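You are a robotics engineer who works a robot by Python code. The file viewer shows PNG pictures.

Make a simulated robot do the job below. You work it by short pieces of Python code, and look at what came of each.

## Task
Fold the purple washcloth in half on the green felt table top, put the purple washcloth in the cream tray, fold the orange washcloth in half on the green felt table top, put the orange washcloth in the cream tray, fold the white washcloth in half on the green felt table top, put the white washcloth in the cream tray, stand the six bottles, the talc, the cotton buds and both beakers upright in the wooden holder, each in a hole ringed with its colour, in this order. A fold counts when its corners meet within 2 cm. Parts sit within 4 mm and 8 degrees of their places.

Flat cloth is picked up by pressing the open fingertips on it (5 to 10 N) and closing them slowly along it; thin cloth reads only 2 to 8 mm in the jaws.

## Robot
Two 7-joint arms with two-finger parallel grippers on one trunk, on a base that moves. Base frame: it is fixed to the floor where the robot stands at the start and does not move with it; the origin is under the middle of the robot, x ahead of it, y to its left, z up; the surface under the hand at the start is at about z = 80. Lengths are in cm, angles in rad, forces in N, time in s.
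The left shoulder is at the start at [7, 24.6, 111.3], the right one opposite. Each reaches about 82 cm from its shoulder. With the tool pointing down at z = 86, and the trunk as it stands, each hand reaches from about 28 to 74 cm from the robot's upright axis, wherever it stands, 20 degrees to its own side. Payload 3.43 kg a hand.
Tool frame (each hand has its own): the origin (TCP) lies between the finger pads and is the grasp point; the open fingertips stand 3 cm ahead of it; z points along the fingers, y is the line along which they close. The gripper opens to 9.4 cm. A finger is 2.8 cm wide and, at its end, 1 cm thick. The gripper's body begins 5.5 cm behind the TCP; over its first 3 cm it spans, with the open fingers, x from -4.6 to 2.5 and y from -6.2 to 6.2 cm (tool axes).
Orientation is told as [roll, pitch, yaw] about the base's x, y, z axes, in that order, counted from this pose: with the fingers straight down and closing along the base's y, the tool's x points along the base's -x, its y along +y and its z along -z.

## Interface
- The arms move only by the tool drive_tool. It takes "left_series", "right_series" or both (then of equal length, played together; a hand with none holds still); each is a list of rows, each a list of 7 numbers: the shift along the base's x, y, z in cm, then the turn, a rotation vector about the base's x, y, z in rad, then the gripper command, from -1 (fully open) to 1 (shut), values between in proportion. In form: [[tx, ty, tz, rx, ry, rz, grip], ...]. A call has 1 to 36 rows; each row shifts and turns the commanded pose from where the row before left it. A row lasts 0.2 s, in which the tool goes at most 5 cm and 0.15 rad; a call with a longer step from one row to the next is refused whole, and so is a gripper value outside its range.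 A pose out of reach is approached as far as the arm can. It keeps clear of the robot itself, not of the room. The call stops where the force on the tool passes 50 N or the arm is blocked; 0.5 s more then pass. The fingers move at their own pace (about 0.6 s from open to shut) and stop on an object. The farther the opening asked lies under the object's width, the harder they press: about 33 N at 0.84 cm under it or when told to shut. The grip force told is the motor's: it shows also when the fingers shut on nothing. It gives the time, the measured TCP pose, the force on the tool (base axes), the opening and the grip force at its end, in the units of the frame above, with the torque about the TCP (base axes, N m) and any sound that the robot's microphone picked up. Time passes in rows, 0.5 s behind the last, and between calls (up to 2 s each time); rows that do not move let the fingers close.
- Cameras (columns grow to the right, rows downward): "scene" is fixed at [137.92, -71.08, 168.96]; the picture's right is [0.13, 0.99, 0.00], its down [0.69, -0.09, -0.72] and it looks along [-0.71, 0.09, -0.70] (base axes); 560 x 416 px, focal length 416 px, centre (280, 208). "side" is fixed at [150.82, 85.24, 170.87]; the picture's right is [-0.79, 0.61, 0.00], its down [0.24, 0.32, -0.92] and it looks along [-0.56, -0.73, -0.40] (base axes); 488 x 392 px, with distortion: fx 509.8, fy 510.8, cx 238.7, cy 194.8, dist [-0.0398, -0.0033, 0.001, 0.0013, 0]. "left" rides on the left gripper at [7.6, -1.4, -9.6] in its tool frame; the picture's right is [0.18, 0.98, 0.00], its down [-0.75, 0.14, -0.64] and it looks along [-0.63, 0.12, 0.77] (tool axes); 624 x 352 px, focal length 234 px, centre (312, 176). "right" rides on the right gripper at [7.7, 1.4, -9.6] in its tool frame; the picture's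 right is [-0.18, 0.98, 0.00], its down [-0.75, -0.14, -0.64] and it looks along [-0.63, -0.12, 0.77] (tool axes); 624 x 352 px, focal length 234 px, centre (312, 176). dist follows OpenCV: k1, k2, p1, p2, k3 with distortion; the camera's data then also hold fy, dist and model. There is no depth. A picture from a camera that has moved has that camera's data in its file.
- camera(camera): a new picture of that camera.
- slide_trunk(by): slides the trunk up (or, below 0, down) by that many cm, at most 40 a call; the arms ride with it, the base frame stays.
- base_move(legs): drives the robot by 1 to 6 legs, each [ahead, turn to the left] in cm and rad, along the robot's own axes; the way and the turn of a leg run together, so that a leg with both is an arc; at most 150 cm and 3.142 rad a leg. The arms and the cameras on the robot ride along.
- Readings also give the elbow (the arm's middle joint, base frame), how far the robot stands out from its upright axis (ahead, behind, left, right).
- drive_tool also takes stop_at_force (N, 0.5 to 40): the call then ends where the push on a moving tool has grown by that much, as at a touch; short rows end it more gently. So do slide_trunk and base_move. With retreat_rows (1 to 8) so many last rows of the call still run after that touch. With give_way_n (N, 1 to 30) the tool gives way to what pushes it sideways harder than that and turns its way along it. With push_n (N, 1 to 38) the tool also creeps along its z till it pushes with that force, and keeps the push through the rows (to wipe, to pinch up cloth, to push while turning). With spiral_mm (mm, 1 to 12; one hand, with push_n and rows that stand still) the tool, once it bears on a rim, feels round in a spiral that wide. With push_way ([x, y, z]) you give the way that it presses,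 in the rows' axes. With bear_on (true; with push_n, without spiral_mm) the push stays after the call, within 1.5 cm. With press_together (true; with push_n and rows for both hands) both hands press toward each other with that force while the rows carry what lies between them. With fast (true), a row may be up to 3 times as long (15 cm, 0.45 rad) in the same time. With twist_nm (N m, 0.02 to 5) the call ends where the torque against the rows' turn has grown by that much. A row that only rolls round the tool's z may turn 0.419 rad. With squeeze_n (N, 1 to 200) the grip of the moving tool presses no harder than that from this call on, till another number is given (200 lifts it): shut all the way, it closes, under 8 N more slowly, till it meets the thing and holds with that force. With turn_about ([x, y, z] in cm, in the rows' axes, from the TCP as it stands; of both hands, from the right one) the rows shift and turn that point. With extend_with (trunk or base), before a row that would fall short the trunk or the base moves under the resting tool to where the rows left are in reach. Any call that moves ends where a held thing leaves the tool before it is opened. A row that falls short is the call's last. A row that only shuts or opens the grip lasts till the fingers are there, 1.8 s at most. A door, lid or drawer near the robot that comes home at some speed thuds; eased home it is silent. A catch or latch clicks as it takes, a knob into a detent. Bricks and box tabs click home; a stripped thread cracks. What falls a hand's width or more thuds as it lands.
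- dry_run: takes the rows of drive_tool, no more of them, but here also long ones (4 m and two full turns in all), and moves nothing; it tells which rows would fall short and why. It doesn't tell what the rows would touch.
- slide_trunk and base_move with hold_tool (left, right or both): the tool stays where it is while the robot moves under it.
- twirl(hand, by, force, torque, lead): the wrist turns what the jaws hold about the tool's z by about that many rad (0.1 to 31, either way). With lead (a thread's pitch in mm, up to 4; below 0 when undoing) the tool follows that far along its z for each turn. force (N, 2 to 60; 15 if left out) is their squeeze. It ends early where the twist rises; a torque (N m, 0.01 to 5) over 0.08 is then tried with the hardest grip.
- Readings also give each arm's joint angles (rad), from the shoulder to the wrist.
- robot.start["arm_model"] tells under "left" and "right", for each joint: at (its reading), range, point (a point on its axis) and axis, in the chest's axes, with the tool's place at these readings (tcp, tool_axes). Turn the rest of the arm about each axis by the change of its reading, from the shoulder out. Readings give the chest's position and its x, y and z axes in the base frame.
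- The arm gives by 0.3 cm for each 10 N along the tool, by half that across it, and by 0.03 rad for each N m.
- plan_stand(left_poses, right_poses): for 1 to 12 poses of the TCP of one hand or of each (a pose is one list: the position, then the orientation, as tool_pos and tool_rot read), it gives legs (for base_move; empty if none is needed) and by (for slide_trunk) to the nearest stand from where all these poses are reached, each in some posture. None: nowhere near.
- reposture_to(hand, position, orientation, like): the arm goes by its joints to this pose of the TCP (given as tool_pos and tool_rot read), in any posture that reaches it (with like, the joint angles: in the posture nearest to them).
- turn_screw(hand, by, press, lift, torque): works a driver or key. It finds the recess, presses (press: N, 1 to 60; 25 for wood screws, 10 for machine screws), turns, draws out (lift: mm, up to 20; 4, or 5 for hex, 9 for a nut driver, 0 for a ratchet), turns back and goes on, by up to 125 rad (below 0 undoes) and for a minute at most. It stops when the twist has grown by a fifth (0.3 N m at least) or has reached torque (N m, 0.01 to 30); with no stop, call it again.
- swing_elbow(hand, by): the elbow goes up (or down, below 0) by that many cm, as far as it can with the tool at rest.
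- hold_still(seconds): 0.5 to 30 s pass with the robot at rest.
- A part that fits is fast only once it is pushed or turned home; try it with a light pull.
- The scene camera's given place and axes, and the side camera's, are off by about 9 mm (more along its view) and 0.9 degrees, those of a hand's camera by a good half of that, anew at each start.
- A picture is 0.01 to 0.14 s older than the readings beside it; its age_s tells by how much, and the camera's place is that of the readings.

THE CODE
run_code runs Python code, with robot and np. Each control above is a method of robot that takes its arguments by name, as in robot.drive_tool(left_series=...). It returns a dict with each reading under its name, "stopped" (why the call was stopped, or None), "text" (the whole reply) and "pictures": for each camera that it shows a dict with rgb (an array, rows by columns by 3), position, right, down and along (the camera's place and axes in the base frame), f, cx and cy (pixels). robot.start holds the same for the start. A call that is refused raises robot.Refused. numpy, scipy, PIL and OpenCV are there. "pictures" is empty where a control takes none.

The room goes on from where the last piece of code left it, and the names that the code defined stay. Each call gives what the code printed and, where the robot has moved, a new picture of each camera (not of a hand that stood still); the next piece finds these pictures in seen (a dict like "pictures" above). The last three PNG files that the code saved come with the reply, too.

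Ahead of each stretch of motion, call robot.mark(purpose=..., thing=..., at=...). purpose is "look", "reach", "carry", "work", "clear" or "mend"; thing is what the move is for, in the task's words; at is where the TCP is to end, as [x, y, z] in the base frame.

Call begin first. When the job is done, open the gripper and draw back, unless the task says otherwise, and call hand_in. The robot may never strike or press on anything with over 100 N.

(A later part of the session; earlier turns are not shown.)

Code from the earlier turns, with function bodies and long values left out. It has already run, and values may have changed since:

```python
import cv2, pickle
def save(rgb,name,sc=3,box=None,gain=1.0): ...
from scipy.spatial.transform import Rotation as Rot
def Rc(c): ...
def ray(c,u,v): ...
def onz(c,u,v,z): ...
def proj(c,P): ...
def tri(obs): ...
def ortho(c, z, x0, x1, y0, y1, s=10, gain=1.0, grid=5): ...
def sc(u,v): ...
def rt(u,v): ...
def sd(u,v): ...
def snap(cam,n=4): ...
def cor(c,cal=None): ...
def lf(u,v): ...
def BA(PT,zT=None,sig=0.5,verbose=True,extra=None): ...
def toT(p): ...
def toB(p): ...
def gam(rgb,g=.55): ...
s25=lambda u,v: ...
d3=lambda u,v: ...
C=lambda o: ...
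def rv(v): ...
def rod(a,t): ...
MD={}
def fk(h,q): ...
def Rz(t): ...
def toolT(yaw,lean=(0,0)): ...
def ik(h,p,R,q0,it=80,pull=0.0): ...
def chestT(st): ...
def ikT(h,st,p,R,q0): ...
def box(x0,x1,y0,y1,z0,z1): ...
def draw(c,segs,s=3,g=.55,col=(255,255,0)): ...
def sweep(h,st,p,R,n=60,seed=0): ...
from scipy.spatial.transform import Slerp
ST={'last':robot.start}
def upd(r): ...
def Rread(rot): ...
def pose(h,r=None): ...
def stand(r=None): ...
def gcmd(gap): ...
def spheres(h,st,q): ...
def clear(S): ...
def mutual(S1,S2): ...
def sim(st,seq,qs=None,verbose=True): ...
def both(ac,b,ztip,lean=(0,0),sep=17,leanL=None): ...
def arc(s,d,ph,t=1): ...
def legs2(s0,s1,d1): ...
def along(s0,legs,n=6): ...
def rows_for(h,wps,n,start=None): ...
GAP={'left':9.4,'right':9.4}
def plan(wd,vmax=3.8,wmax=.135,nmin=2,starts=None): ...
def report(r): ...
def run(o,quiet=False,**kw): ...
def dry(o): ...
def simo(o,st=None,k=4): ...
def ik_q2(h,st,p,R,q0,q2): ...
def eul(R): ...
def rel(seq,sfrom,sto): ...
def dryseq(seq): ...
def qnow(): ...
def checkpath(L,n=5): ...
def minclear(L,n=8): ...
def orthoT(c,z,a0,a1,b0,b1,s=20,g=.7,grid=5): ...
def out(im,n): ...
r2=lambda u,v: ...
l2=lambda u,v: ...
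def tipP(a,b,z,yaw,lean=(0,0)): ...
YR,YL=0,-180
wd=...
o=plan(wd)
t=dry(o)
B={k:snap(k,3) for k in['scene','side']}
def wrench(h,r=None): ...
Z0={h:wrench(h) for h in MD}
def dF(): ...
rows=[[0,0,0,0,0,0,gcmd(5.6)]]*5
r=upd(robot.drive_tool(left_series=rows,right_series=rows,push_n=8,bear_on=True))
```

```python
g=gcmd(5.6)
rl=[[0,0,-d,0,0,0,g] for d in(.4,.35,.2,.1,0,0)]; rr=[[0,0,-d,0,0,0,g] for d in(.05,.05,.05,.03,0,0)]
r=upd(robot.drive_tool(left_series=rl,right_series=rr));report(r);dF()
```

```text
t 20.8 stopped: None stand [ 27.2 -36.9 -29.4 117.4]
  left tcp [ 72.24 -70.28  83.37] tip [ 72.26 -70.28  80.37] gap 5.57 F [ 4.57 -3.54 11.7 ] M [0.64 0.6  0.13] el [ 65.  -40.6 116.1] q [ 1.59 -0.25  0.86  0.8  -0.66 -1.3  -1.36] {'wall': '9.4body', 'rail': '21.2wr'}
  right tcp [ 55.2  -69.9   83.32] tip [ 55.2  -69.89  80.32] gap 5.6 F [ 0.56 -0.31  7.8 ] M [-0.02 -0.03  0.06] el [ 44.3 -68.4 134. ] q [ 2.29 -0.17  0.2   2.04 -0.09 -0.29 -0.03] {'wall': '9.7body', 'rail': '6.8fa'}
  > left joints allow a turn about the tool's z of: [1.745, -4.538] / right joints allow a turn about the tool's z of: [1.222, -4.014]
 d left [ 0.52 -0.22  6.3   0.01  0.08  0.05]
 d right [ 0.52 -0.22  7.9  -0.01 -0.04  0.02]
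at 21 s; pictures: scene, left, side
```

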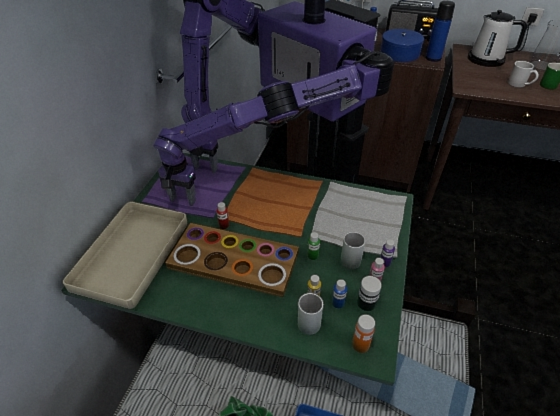

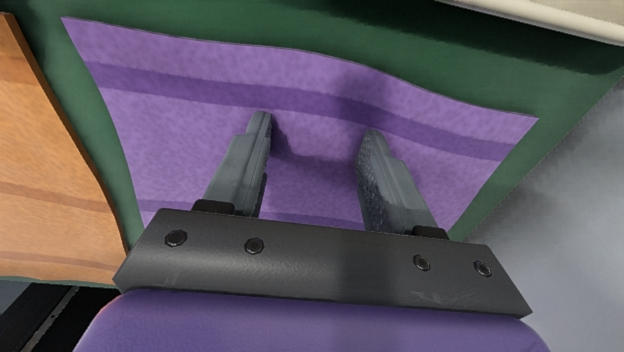

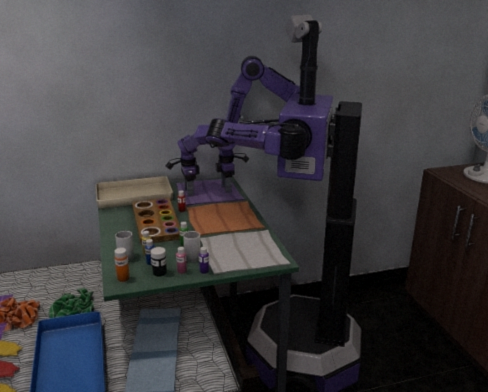

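```python
rows=[[0,0,0,0,0,0,gcmd(x)] for x in np.linspace(5.6,0,14)[1:]]+[[0,0,0,0,0,0,1]]
r=upd(robot.drive_tool(left_series=rows,right_series=rows));report(r);dF();GAP.update(left=0,right=0)
print(r['left_grasp_force'],r['right_grasp_force'])
def views(n=2,g=.7):
    B={k:snap(k,n) for k in['right','left','scene','side']}
    out(np.vstack([cv2.resize(gam(B[k]['rgb'][:270],g if k=='right' else 1),None,fx=2,fy=2,interpolation=cv2.INTER_CUBIC) for k in('right','left')]),'a.png'); return B
B=views()
```

```text
t 30.7 stopped: None stand [ 27.3 -37.  -29.4 117.4]
  left tcp [ 72.18 -70.34  83.39] tip [ 72.2  -70.35  80.39] gap 0.55 F [ 4.55 -5.06  9.2 ] M [0.67 0.58 0.06] el [ 65.1 -40.5 116.2] q [ 1.6  -0.24  0.86  0.81 -0.66 -1.29 -1.36] {'wall': '9.3body', 'rail': '21.1wr'}
  right tcp [ 55.21 -69.88  83.34] tip [ 55.21 -69.88  80.34] gap 0.41 F [-0.08  0.19  5.4 ] M [-0.01 -0.06  0.04] el [ 44.3 -68.4 134. ] q [ 2.29 -0.17  0.2   2.04 -0.09 -0.29 -0.03] {'wall': '9.8body', 'rail': '6.8fa'}
  > left joints allow a turn about the tool's z of: [1.745, -4.538] / right joints allow a turn about the tool's z of: [1.222, -4.014]
 d left [ 0.49 -1.74  3.8   0.04  0.06 -0.02]
 d right [-0.11  0.28  5.5   0.   -0.06  0.  ]
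6.9 33.3
at 31 s; pictures: scene, right, left, side, a.png
```

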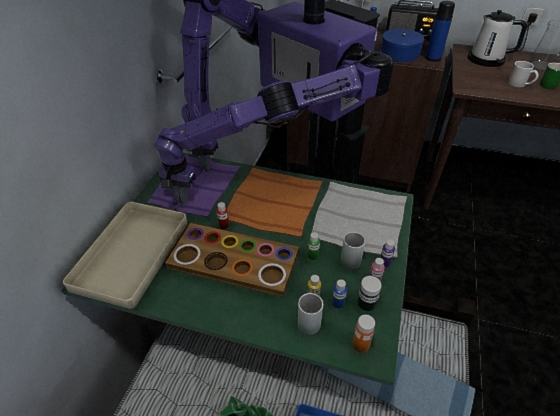

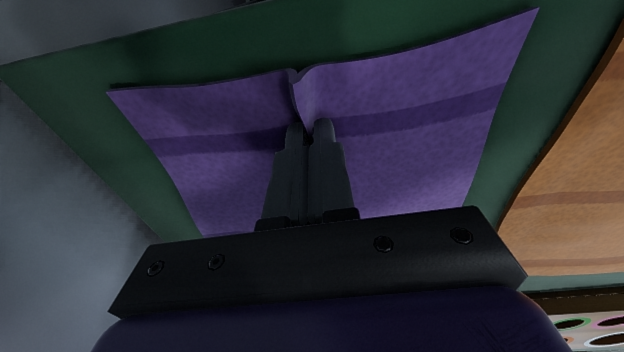

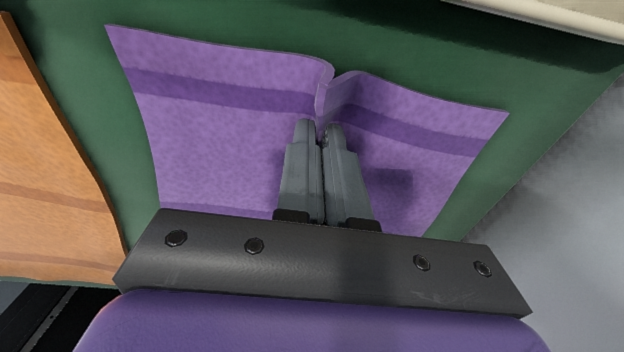

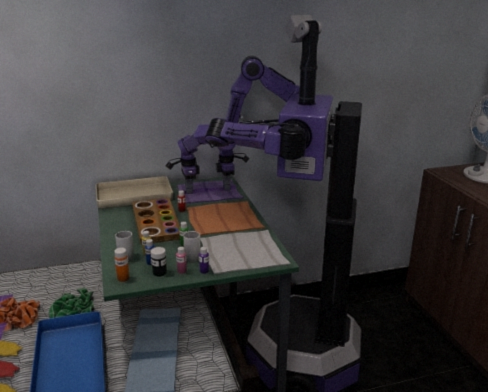

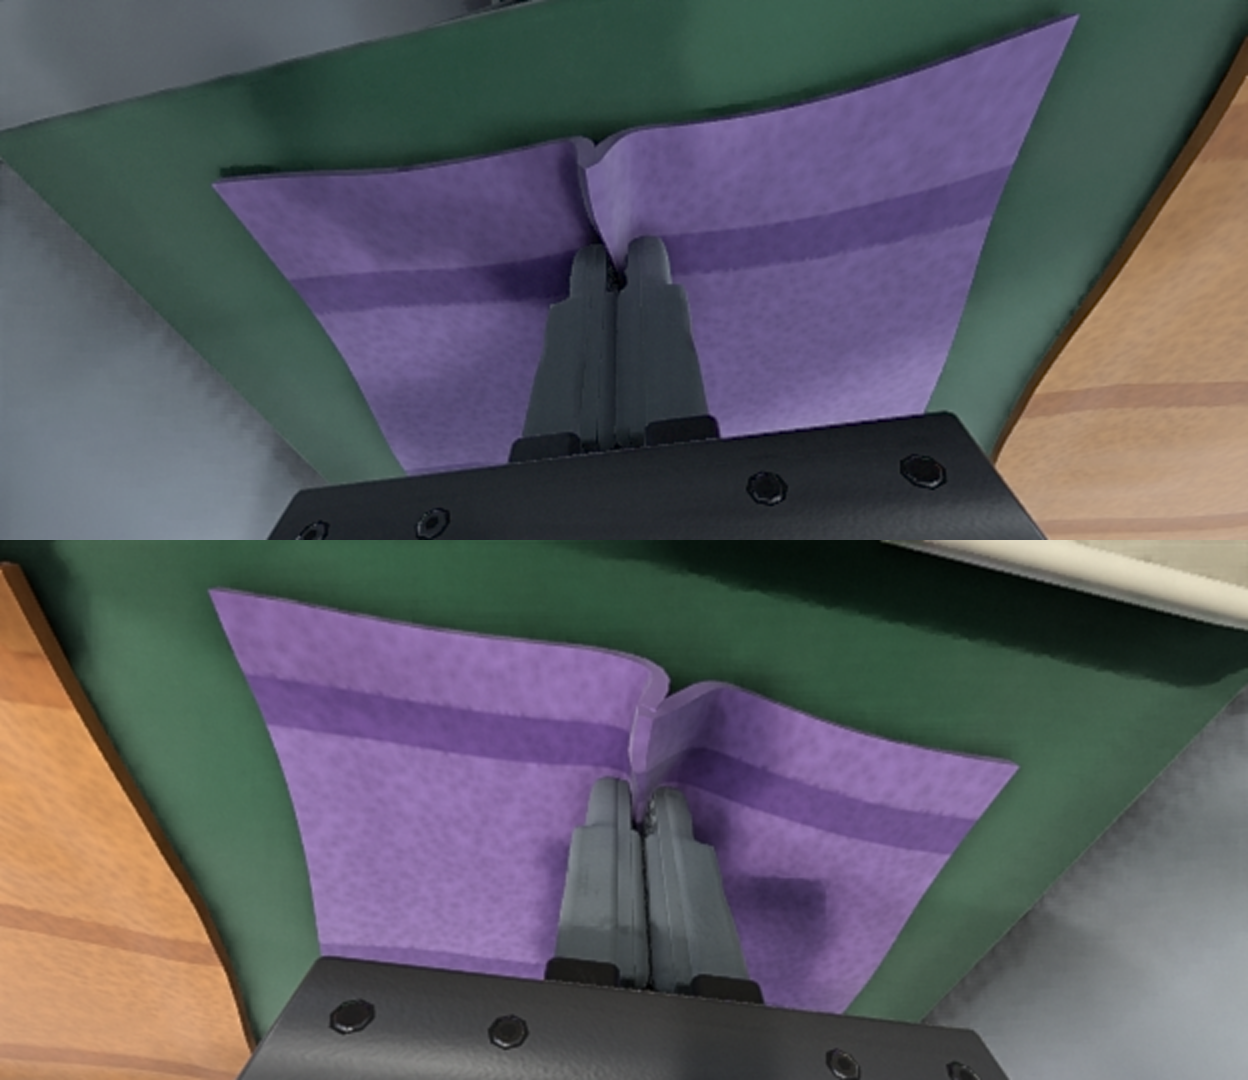

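```python
def T2(c,u,v,z,s=2): return toT(onz(cor(c),(u+.5)/s-.5,(v+.5)/s-.5,z))
print(T2(B['right'],214,184,80.5),T2(B['right'],1078,15,80.5),T2(B['left'],210,48,80.5),T2(B['left'],1018,226,80.5))
wd={'right':[(.5,*tipP(55.2,-70.2,87,YR,(0,4)),0),(1,*tipP(55.2,-73.2,92,YR,(0,14)),0)],
    'left':[(.5,*tipP(72.2,-70.6,87,YL,(0,4)),0),(1,*tipP(72.2,-73.2,92,YL,(0,14)),0)]}
o=plan(wd,vmax=1.4); t=dry(o); simo(o)
if 'every row' in t:
    robot.mark(purpose='work',thing='purple washcloth',at=toB(wd['right'][-1][1]).tolist())
    r=run(o);print(r['left_grasp_force'],r['right_grasp_force']);B=views()
    save(gam(B['scene']['rgb']),'b.png',6,(120,100,300,250));save(gam(B['side']['rgb']),'c.png',7,(150,110,290,230))
```

```text
[ 50.07 -80.13  80.5 ] [ 50.36 -58.96  80.5 ] [ 76.75 -59.82  80.5 ] [ 76.17 -80.93  80.5 ]
dry: 13 rows; every row is in reach
0 r e0.0 q2 -0.17 q4 2.04 q7 -0.03 el[ 44 -68 134] w10body r7fa | l e0.0 q2 -0.24 q4 0.81 q7 -1.36 el[ 65 -40 116] w9body r21wr 5.7 wr wr
0 r e0.0 q2 -0.19 q4 2.10 q7 0.01 el[ 42 -67 137] w10body r7wr | l e0.0 q2 -0.18 q4 0.94 q7 -1.33 el[ 66 -39 119] w10body r21wr 5.8 wr wr
0 r e0.0 q2 -0.24 q4 2.15 q7 0.08 el[ 40 -64 140] w10body r8wr | l e0.0 q2 -0.11 q4 1.08 q7 -1.32 el[ 67 -38 123] w10body r22wr 5.8 wr wr
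0 r e0.0 q2 -0.31 q4 2.17 q7 0.12 el[ 38 -60 141] w9body r7body | l e0.0 q2 -0.06 q4 1.13 q7 -1.34 el[ 68 -36 124] w9body r22wr 5.8 wr wr
0 r e0.0 q2 -0.31 q4 2.17 q7 0.12 el[ 38 -60 141] w9body r7body | l e0.0 q2 -0.06 q4 1.13 q7 -1.34 el[ 68 -36 124] w9body r22blk 5.8 wr wr
t 33.9 stopped: None stand [ 27.3 -37.  -29.4 117.3]
  left tcp [ 72.21 -72.52  94.65] tip [ 72.21 -73.22  91.73] gap 0.52 F [ 4.42 -3.17  5.5 ] M [ 0.85  0.58 -0.07] el [ 67.8 -36.5 123.9] q [ 1.86 -0.07  0.99  1.13 -0.69 -1.12 -1.33] {'wall': '8.9body', 'rail': '22.0blk'}
  right tcp [ 55.18 -72.44  94.62] tip [ 55.18 -73.17  91.71] gap 0.41 F [-0.22  0.02 -0.7 ] M [ 0.03 -0.07  0.05] el [ 38.  -61.6 141.2] q [ 2.7  -0.27  0.27  2.17 -0.15 -0.53  0.23] {'wall': '9.1body', 'rail': '7.4body'}
  > left joints allow a turn about the tool's z of: [1.92, -2.967] / right joints allow a turn about the tool's z of: [0.175, -4.363]
7.0 33.3
at 35 s; pictures: scene, right, left, side, a.png, b.png, c.png
```

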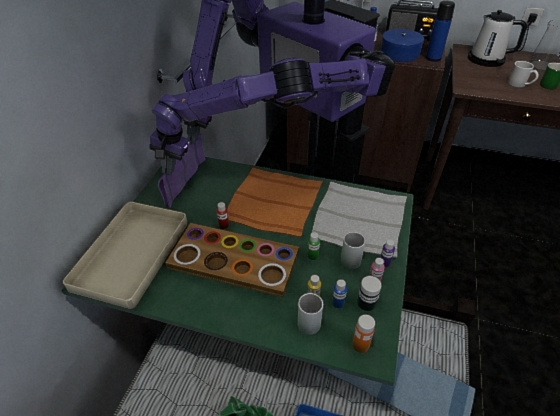

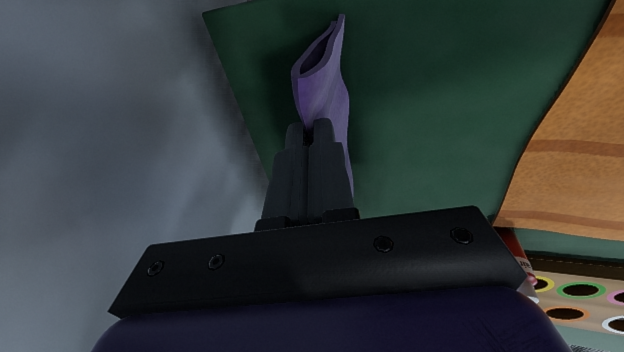

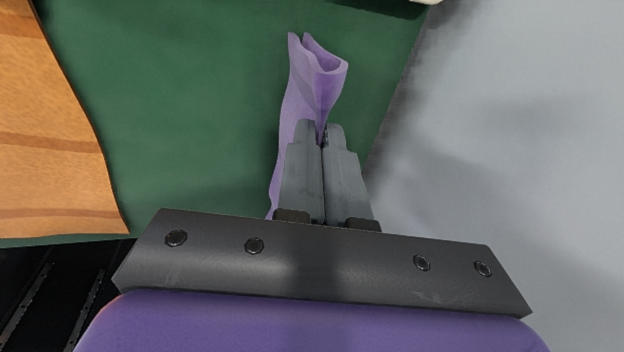

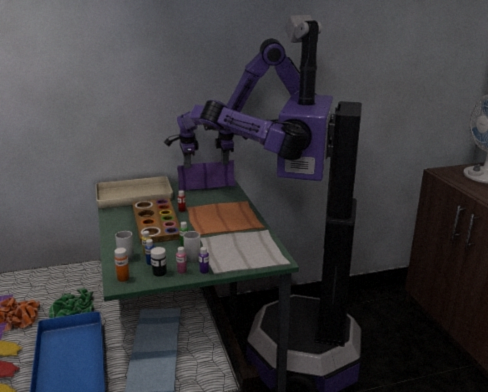

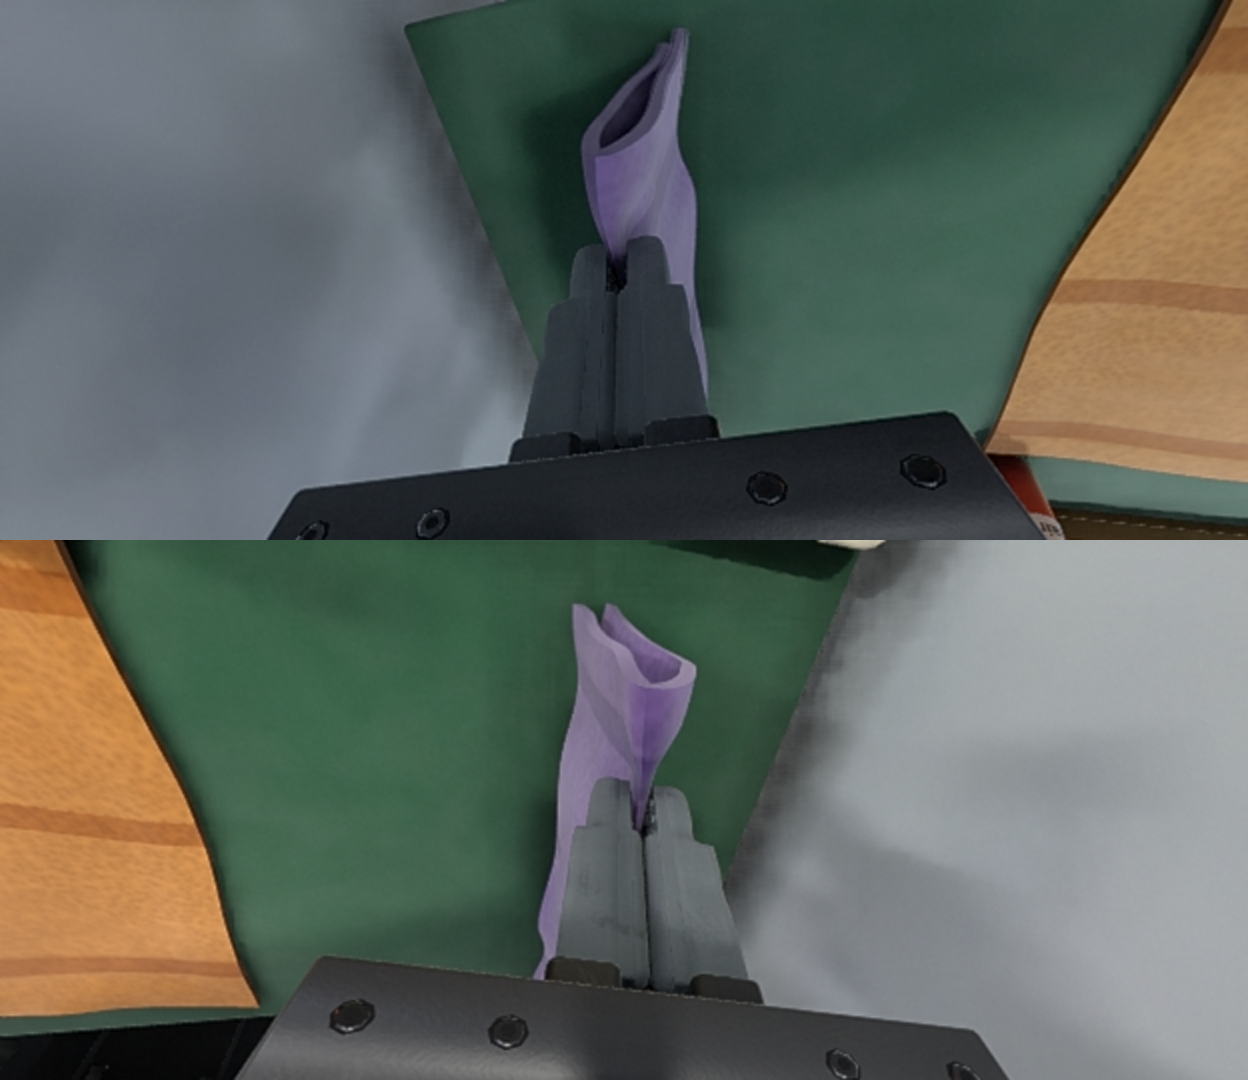

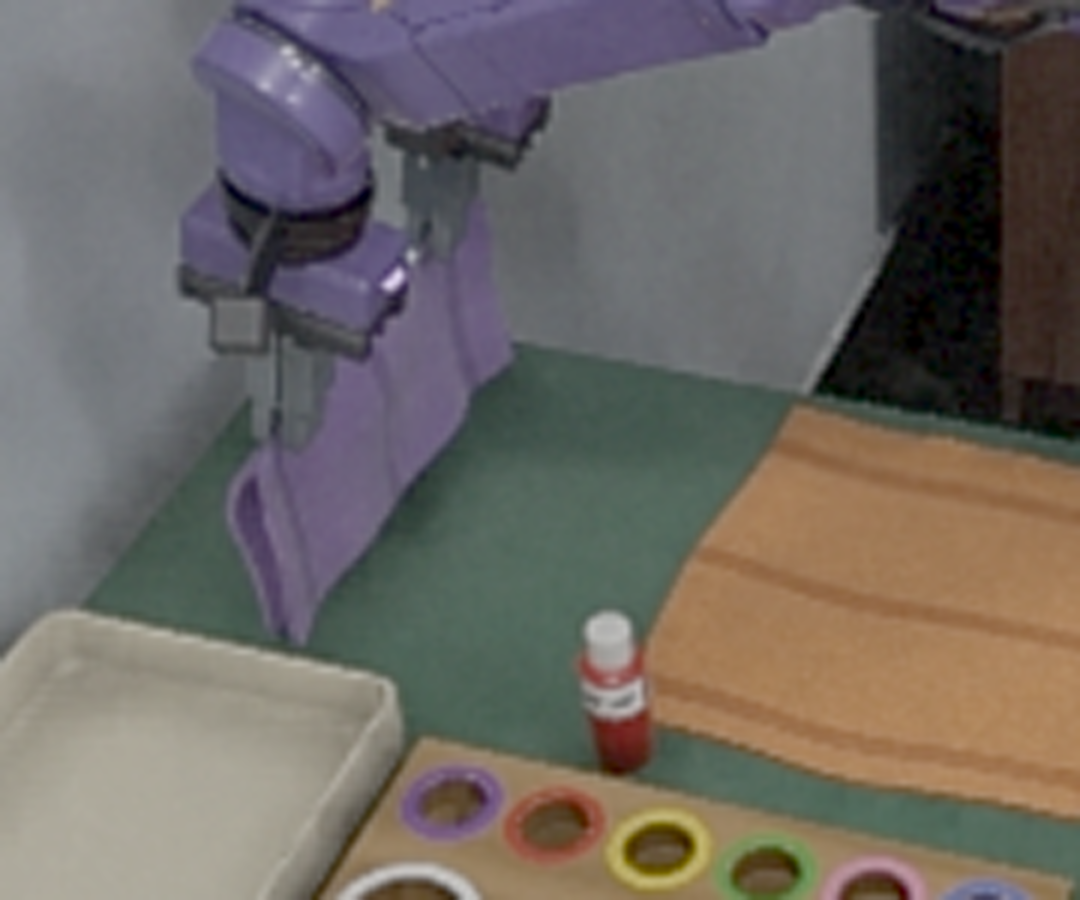

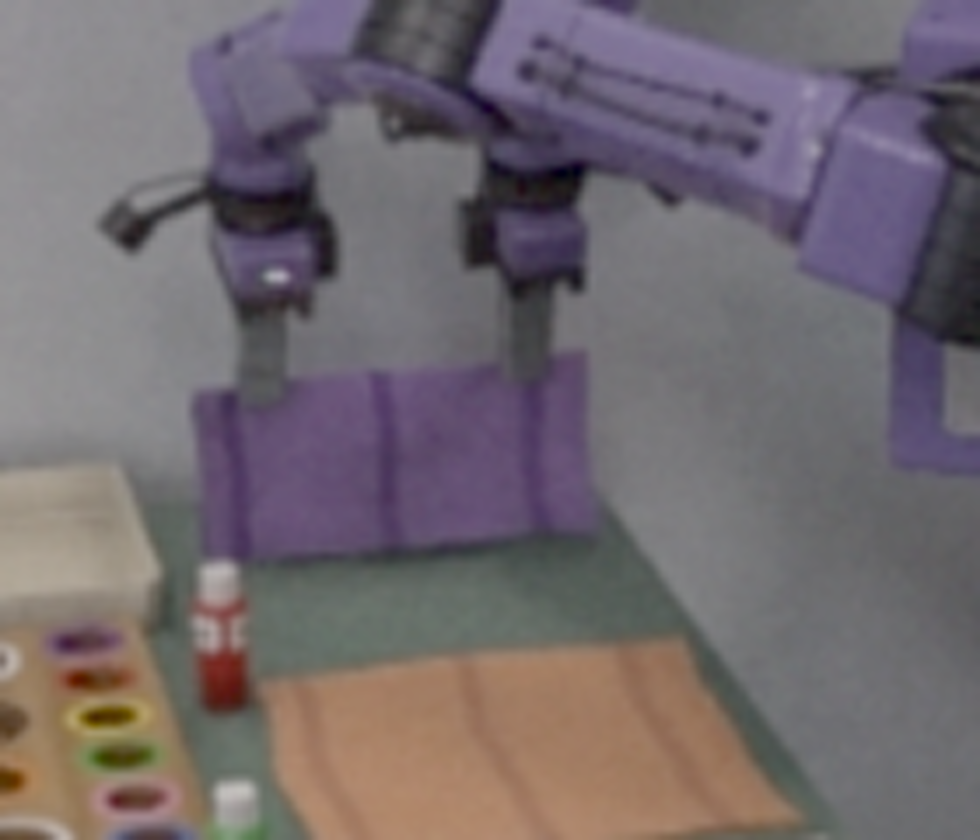

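```python
lay=[(.2,1.8,10.4,15),(.42,5,8.6,18),(.65,8,5.6,22),(.85,9.9,2.9,25),(1,10.7,1.55,25)]
wd={h:[(t,*tipP(a,-73.3+x,80.3+z,y,(0,l)),0) for t,x,z,l in lay] for h,a,y in(('right',55.2,YR),('left',72.2,YL))}
o=plan(wd,vmax=1.3); t=dry(o); simo(o)
if 'every row' in t:
    robot.mark(purpose='work',thing='purple washcloth',at=toB(wd['right'][-1][1]).tolist())
    r=run(o);B=views()
    save(gam(B['scene']['rgb']),'b.png',6,(120,100,300,250));save(gam(B['side']['rgb']),'c.png',7,(150,110,290,230))
```

```text
dry: 18 rows; every row is in reach
0 r e0.0 q2 -0.27 q4 2.17 q7 0.23 el[ 38 -62 141] w9body r7body | l e0.0 q2 -0.07 q4 1.12 q7 -1.33 el[ 68 -37 124] w9body r22blk 5.8 wr wr
0 r e0.0 q2 -0.33 q4 2.17 q7 0.27 el[ 39 -60 141] w11body r9body | l e0.0 q2 -0.00 q4 1.24 q7 -1.33 el[ 69 -35 125] w11body r23wr 5.8 wr wr
0 r e0.0 q2 -0.37 q4 2.16 q7 0.67 el[ 40 -59 139] w15body r11sh | l e0.0 q2 0.12 q4 1.46 q7 -1.31 el[ 70 -32 125] w15body r25wr 5.8 wr wr
0 r e0.0 q2 -0.38 q4 2.11 q7 1.19 el[ 43 -60 137] w16sh r11sh | l e0.0 q2 0.21 q4 1.62 q7 -1.29 el[ 72 -29 125] w19body r28wr 5.8 wr wr
0 r e0.0 q2 -0.38 q4 2.04 q7 1.46 el[ 46 -62 133] w16sh r11sh | l e0.0 q2 0.24 q4 1.68 q7 -1.25 el[ 72 -28 125] w22body r30wr 5.8 wr wr
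0 r e0.0 q2 -0.38 q4 2.03 q7 1.48 el[ 46 -62 133] w16sh r11sh | l e0.0 q2 0.23 q4 1.68 q7 -1.24 el[ 72 -28 124] w22body r31wr 5.8 wr wr
t 37.7 stopped: stopped in row 2 (right hand): the arm was blocked; the commanded pose is now the measured one stand [ 27.3 -36.1 -29.5 117.3]
  left tcp [ 72.09 -71.8   95.05] tip [ 72.09 -72.53  92.14] gap 0.52 F [ 4.72 -3.37  5.6 ] M [ 0.88  0.59 -0.07] el [ 67.8 -36.5 124. ] q [ 1.86 -0.06  0.99  1.13 -0.69 -1.12 -1.33] {'wall': '9.9body', 'rail': '22.3blk'}
  right tcp [ 55.27 -71.56  94.98] tip [ 55.28 -72.32  92.08] gap 0.41 F [ 0.13 -0.05 -0.3 ] M [0.05 0.   0.03] el [ 33.5 -82.  134.4] q [ 2.35  0.47  0.65  2.17 -1.05 -1.19  1.15] {'wall': '-2.1el', 'rail': '8.1body'}
  > left joints allow a turn about the tool's z of: [1.92, -2.793] / right joints allow a turn about the tool's z of: [2.793, -4.363] / the right forearm leant on something, up to 68 N / hardest press of base, trunk or arm so far: 54 N / stops so far: 1 / stopped in row 2 (right hand): the arm was blocked; the commanded pose is now the measured one
at 40 s; hardest press of base, trunk or arm so far: 54 N; pictures: scene, right, left, side, a.png, b.png, c.png
```

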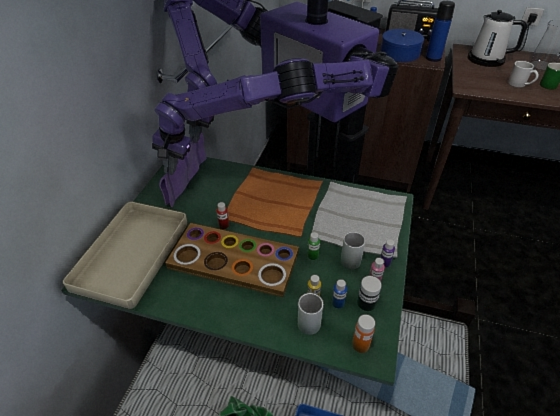

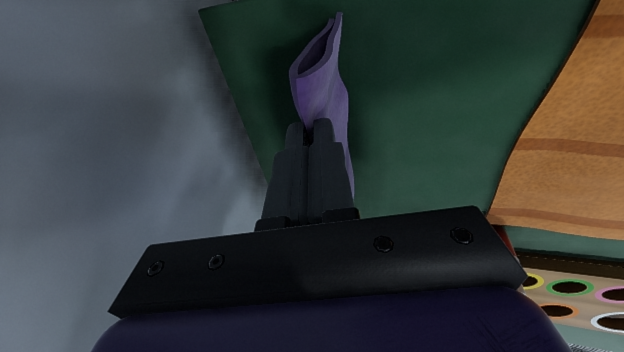

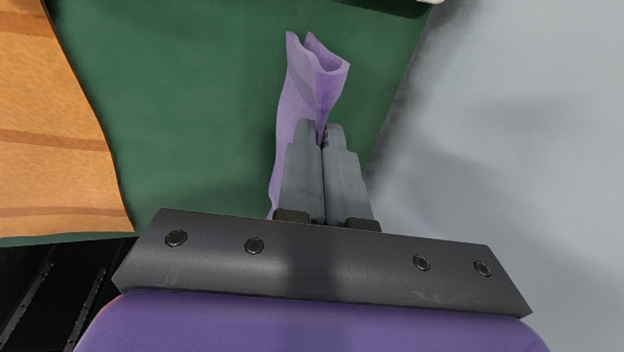

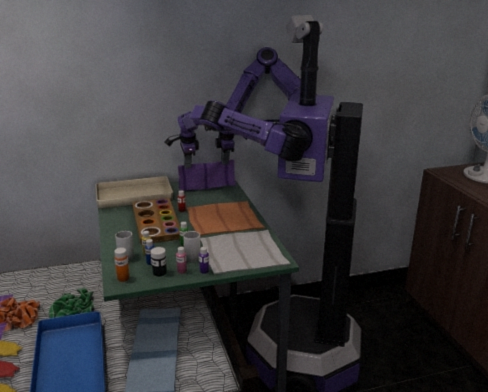

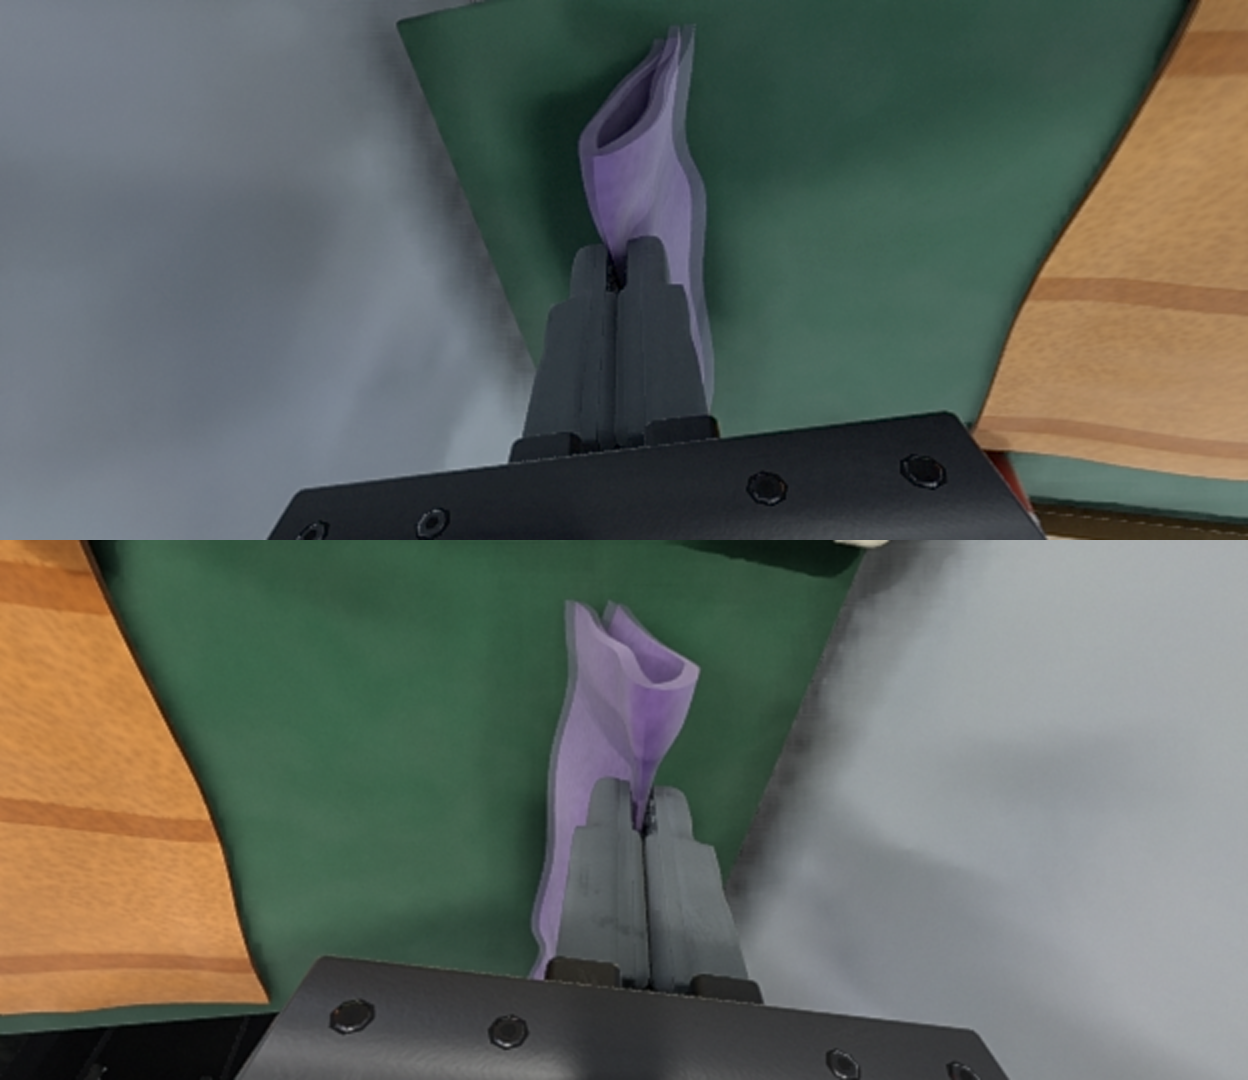

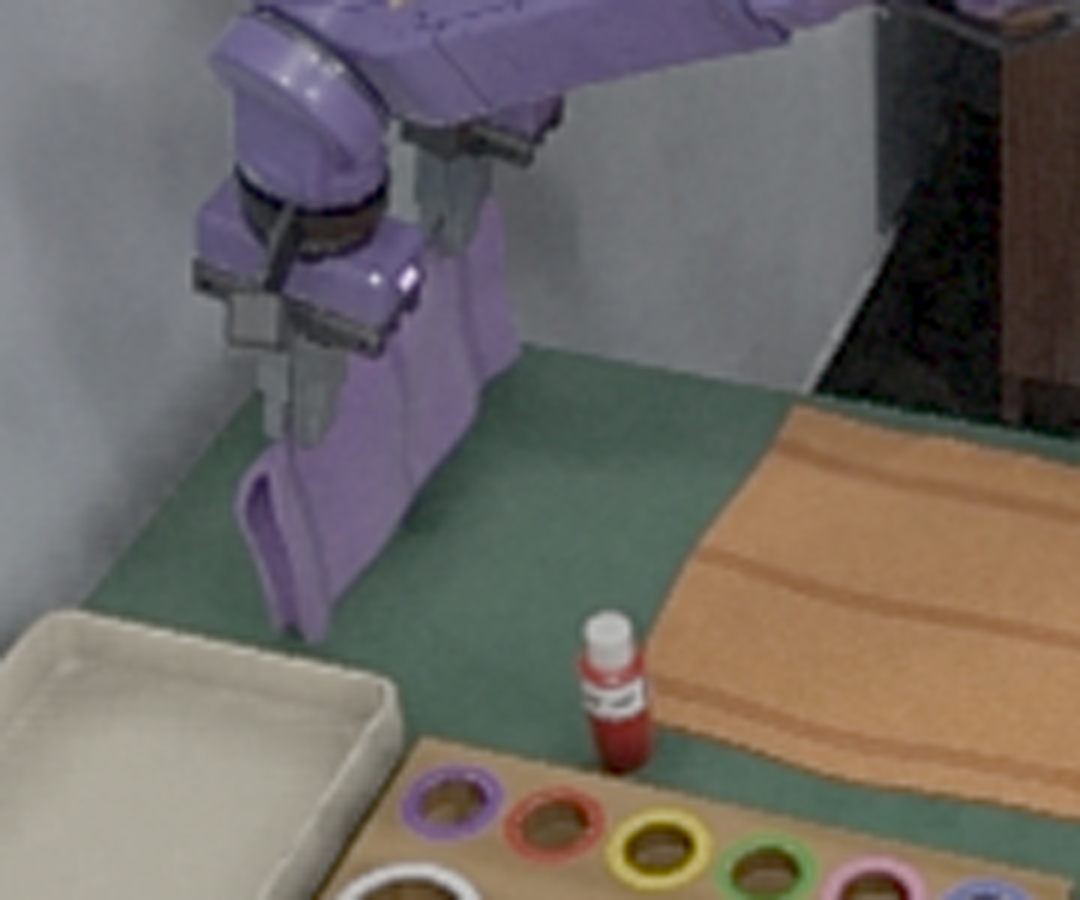

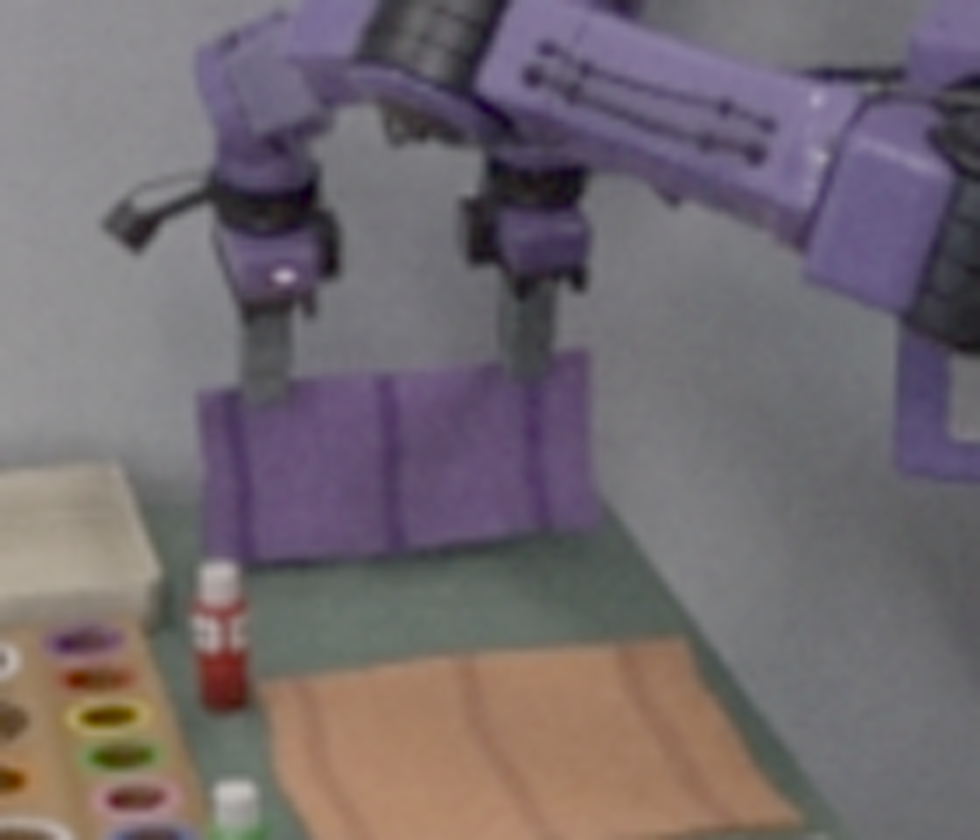

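```python
def interp_seq(keys,n=6):
    out=[]
    for k0,k1 in zip(keys[:-1],keys[1:]):
        for t in np.linspace(0,1,n+1)[1:]:
            out.append({h:(k0[h][0]*(1-t)+k1[h][0]*t,Slerp([0,1],Rot.from_matrix([k0[h][1],k1[h][1]]))(t).as_matrix()) for h in k0})
    return out
def track(h,st,keys,q,n=5):
    res=[]
    for i,s in enumerate(interp_seq([{h:k[h]} for k in keys],n)):
        q,e,pts=ikT(h,st,s[h][0],s[h][1],q)
        if i%n==n-1: res.append((q.copy(),e,pts[3]))
    return res
def show(res): return ' | '.join('%.2f/%.0f%s'%(q[1],el[1],'' if e<.1 else '!%.1f'%e) for q,e,el in res)
st=stand();cur={h:pose(h) for h in MD}
keys=[cur,both(63.7,-67.5,88.8,(0,14)),both(63.7,-62.6,81.9,(0,20)),both(63.7,-62,85,(0,5)),both(63.7,-62.5,80.6),both(63.7,-65,80.6),both(66,-69,97,(0,5))]
for q2 in(.4,.3,.2,.1,0):
    q,e,pts=ik_q2('right',st,*cur['right'],qnow()['right'],q2); res=track('right',st,keys,q)
    print(q2,pts[3],show(res))
    for S2 in[(41,-41,-25,117.3),(41,-42,-22,117.3),(41,-40,-28,117.3)]:
        k2=rel([keys[-1]],st,S2)+[both(94,-79,97,(-6,30),15),both(94,-79,92,(-6,30),15),both(94,-70,82.3,(-6,15),15),both(92,-68,95,(-6,10),15)]
        print('      ',S2,show(track('right',S2,k2,res[-1][0])))
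resL=track('left',st,keys,qnow()['left']);print(show(resL))
for S2 in[(41,-41,-25,117.3),(41,-42,-22,117.3),(41,-40,-28,117.3)]:
    k2=rel([keys[-1]],st,S2)+[both(94,-79,97,(-6,30),15),both(94,-79,92,(-6,30),15),both(94,-70,82.3,(-6,15),15),both(92,-68,95,(-6,10),15)]
    rs=track('left',S2,k2,resL[-1][0]);print(S2,show(rs),[round(q[3],2) for q,_,_ in rs])
```

```text
0.4 [ 33.9  -79.32 136.11] 0.25/-77 | -0.09/-70 | 0.22/-77 | 0.26/-79 | 0.33/-80 | 0.49/-81
       (41, -41, -25, 117.3) 0.10/-77 | 0.06/-77 | 0.01/-77 | 0.18/-79
       (41, -42, -22, 117.3) 0.13/-78 | 0.09/-78 | 0.05/-77 | 0.22/-80
       (41, -40, -28, 117.3) 0.06/-76 | 0.02/-76 | -0.02/-76 | 0.14/-78
0.3 [ 34.56 -76.69 137.94] 0.15/-74 | -0.20/-66 | 0.12/-74 | 0.16/-76 | 0.23/-78 | 0.42/-79
       (41, -41, -25, 117.3) 0.03/-75 | -0.02/-75 | -0.05/-75 | 0.13/-78
       (41, -42, -22, 117.3) 0.06/-76 | 0.01/-75 | -0.02/-75 | 0.16/-78
       (41, -40, -28, 117.3) -0.01/-74 | -0.05/-74 | -0.08/-74 | 0.09/-77
0.2 [ 35.19 -73.96 139.37] 0.05/-71 | -0.32/-62 | 0.03/-72 | 0.05/-73 | 0.12/-75 | 0.36/-77
       (41, -41, -25, 117.3) -0.04/-73 | -0.09/-73 | -0.12/-73 | 0.07/-76
       (41, -42, -22, 117.3) -0.02/-74 | -0.07/-73 | -0.09/-74 | 0.10/-77
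       (41, -40, -28, 117.3) -0.07/-73 | -0.12/-72 | -0.14/-73 | 0.04/-75
0.1 [ 35.79 -71.14 140.43] -0.05/-68 | -0.36/-61 | -0.00/-71 | 0.02/-73 | 0.09/-74 | 0.34/-77
       (41, -41, -25, 117.3) -0.07/-73 | -0.11/-72 | -0.14/-73 | 0.05/-75
       (41, -42, -22, 117.3) -0.04/-73 | -0.09/-73 | -0.12/-73 | 0.08/-76
       (41, -40, -28, 117.3) -0.09/-72 | -0.14/-72 | -0.16/-72 | 0.02/-75
0 [ 36.36 -68.27 141.13] -0.15/-65 | -0.31/-63 | 0.04/-72 | 0.07/-74 | 0.14/-76 | 0.37/-77
       (41, -41, -25, 117.3) -0.03/-73 | -0.08/-73 | -0.11/-73 | 0.08/-76
       (41, -42, -22, 117.3) -0.01/-74 | -0.06/-74 | -0.08/-74 | 0.11/-77
       (41, -40, -28, 117.3) -0.06/-73 | -0.11/-72 | -0.14/-73 | 0.05/-75
0.07/-32 | 0.19/-29 | 0.08/-32 | -0.02/-35 | -0.09/-36 | -0.06/-35
(41, -41, -25, 117.3) -0.20/-41 | -0.26/-42 | -0.07/-38 | 0.04/-35 [np.float64(0.41), np.float64(0.29), np.float64(0.64), np.float64(0.97)]
(41, -42, -22, 117.3) -0.35/-43!0.2 | -0.29/-42!0.4 | -0.38/-42!0.7 | -0.38/-44!2.9 [np.float64(0.19), np.float64(0.27), np.float64(0.08), np.float64(0.08)]
(41, -40, -28, 117.3) -0.10/-40 | -0.13/-41 | -0.01/-37 | 0.09/-34 [np.float64(0.54), np.float64(0.48), np.float64(0.72), np.float64(1.02)]
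at 40 s; hardest press of base, trunk or arm so far: 54 N; pictures: none, as the robot has not moved
```

```python
robot.mark(purpose='mend',thing='right elbow off the wall',at=ST['last']['right_tool_pos'])
r=upd(robot.swing_elbow(hand='right',by=4.0));report(r)
lay=[(.2,1.8,10.4,13),(.42,5,8.6,12),(.65,8,5.6,12),(.85,9.9,2.9,12),(1,10.8,1.4,12)]
wd={h:[(t,*tipP(a,-72.7+x,80.3+z,y,(0,l)),0) for t,x,z,l in lay] for h,a,y in(('right',55.2,YR),('left',72.2,YL))}
o=plan(wd,vmax=1.3); t=dry(o); simo(o,k=3);
```

```text
t 40.9 stopped: None stand [ 27.3 -37.2 -29.5 117.2]
  left tcp [ 72.09 -72.63  94.61] tip [ 72.09 -73.33  91.69] gap 0.52 F [ 4.98 -2.94  5.7 ] M [ 0.8   0.62 -0.09] el [ 67.8 -36.5 124. ] q [ 1.86 -0.07  0.99  1.13 -0.69 -1.12 -1.33] {'wall': '8.8body', 'rail': '21.9blk'}
  right tcp [ 55.27 -72.43  94.63] tip [ 55.28 -73.14  91.72] gap 0.41 F [-0.16 -0.39 -0.9 ] M [ 0.07 -0.04  0.04] el [ 34.9 -76.6 138.4] q [ 2.5   0.26  0.5   2.17 -0.92 -0.94  0.98] {'wall': '2.3el', 'rail': '7.5body'}
  > the right forearm leant on something, up to 40 N / hardest press of base, trunk or arm so far: 54 N / stops so far: 1
dry: 17 rows; every row is in reach
0 r e0.0 q2 0.26 q4 2.17 q7 0.97 el[ 35 -77 138] w2el r8body | l e0.0 q2 -0.06 q4 1.13 q7 -1.33 el[ 68 -37 124] w9body r22wr 5.7 wr wr
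0 r e0.0 q2 0.23 q4 2.17 q7 1.01 el[ 36 -76 138] w3el r8body | l e0.0 q2 -0.02 q4 1.21 q7 -1.32 el[ 68 -36 124] w10body r22wr 5.8 wr wr
0 r e0.0 q2 0.16 q4 2.17 q7 1.08 el[ 38 -75 138] w4el r10body | l e0.0 q2 0.05 q4 1.34 q7 -1.31 el[ 69 -34 125] w13body r24wr 5.8 wr wr
0 r e0.0 q2 0.06 q4 2.16 q7 1.17 el[ 40 -73 137] w6el r11sh | l e0.0 q2 0.11 q4 1.45 q7 -1.29 el[ 70 -32 125] w16body r25wr 5.8 wr wr
0 r e0.0 q2 -0.05 q4 2.13 q7 1.26 el[ 43 -71 135] w8el r11sh | l e0.0 q2 0.14 q4 1.52 q7 -1.29 el[ 71 -31 125] w18body r26wr 5.8 wr wr
0 r e0.0 q2 -0.13 q4 2.09 q7 1.33 el[ 44 -69 134] w10el r11sh | l e0.0 q2 0.16 q4 1.56 q7 -1.28 el[ 71 -31 124] w20body r27wr 5.8 wr wr
0 r e0.0 q2 -0.16 q4 2.08 q7 1.34 el[ 45 -68 133] w11el r11sh | l e0.0 q2 0.16 q4 1.56 q7 -1.28 el[ 71 -31 124] w20body r28wr 5.8 wr wr
at 41 s; hardest press of base, trunk or arm so far: 54 N; pictures: scene, right, left, side
```

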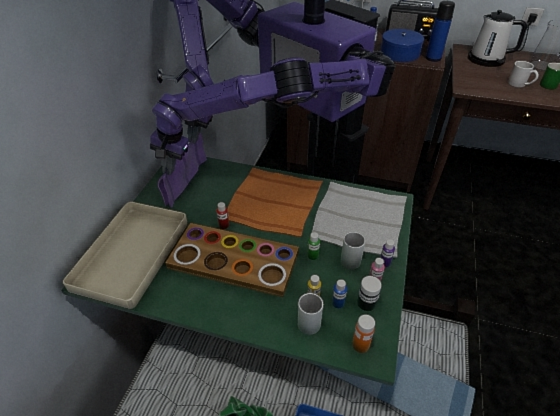

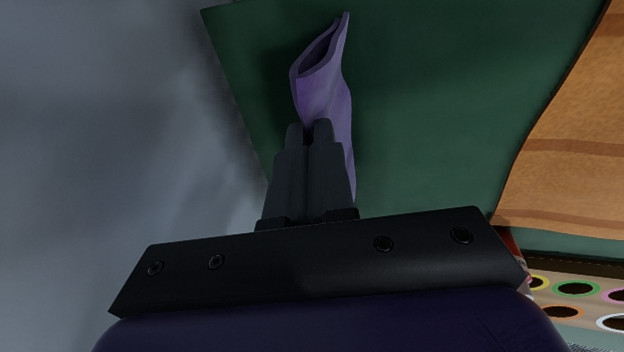

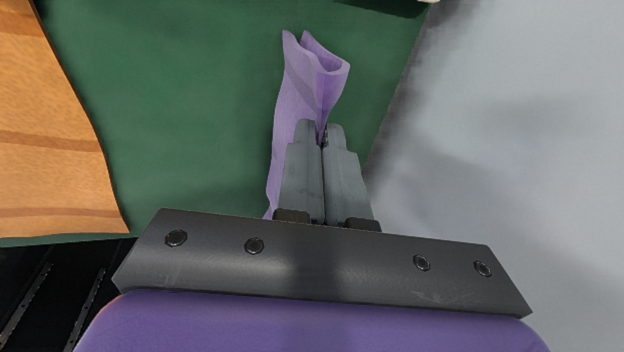

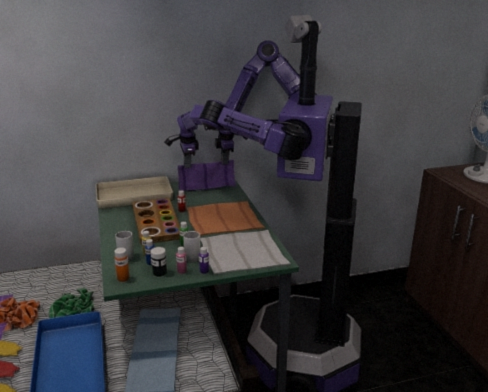

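```python
wd={h:[(t,*tipP(a,-73.2+x,80.3+z,y,(0,l)),0) for t,x,z,l in lay] for h,a,y in(('right',55.2,YR),('left',72.2,YL))}
o=plan(wd,vmax=1.3); t=dry(o)
def zoom(B,bs=(120,100,300,250),bd=(150,110,290,230)):
    save(gam(B['scene']['rgb']),'b.png',6,bs);save(gam(B['side']['rgb']),'c.png',7,bd)
if 'every row' in t:
    robot.mark(purpose='work',thing='purple washcloth',at=toB(wd['right'][-1][1]).tolist())
    r=run(o);B=views();zoom(B)
```

```text
dry: 17 rows; every row is in reach
t 46.8 stopped: None stand [ 27.3 -37.  -29.4 117.3]
  left tcp [ 72.21 -61.69  84.71] tip [ 72.21 -62.32  81.78] gap 0.52 F [ 4.81 -3.33  6.  ] M [ 0.8   0.63 -0.06] el [ 71.4 -31.  123.6] q [ 1.86  0.15  0.79  1.54 -0.98 -0.78 -1.28] {'wall': '19.5body', 'rail': '27.4wr'}
  right tcp [ 55.18 -61.59  84.68] tip [ 55.19 -62.23  81.75] gap 0.41 F [ 0.11 -0.28  0.5 ] M [-0.01 -0.05  0.06] el [ 44.8 -68.3 133.3] q [ 2.25 -0.15  0.58  2.08 -1.07 -0.7   1.35] {'wall': '10.8el', 'rail': '11.1sh'}
  > left joints allow a turn about the tool's z of: [1.92, -3.665] / right joints allow a turn about the tool's z of: [0.698, -4.538] / hardest press of base, trunk or arm so far: 54 N / stops so far: 1
at 47 s; hardest press of base, trunk or arm so far: 54 N; pictures: scene, right, left, side, a.png, b.png, c.png
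```

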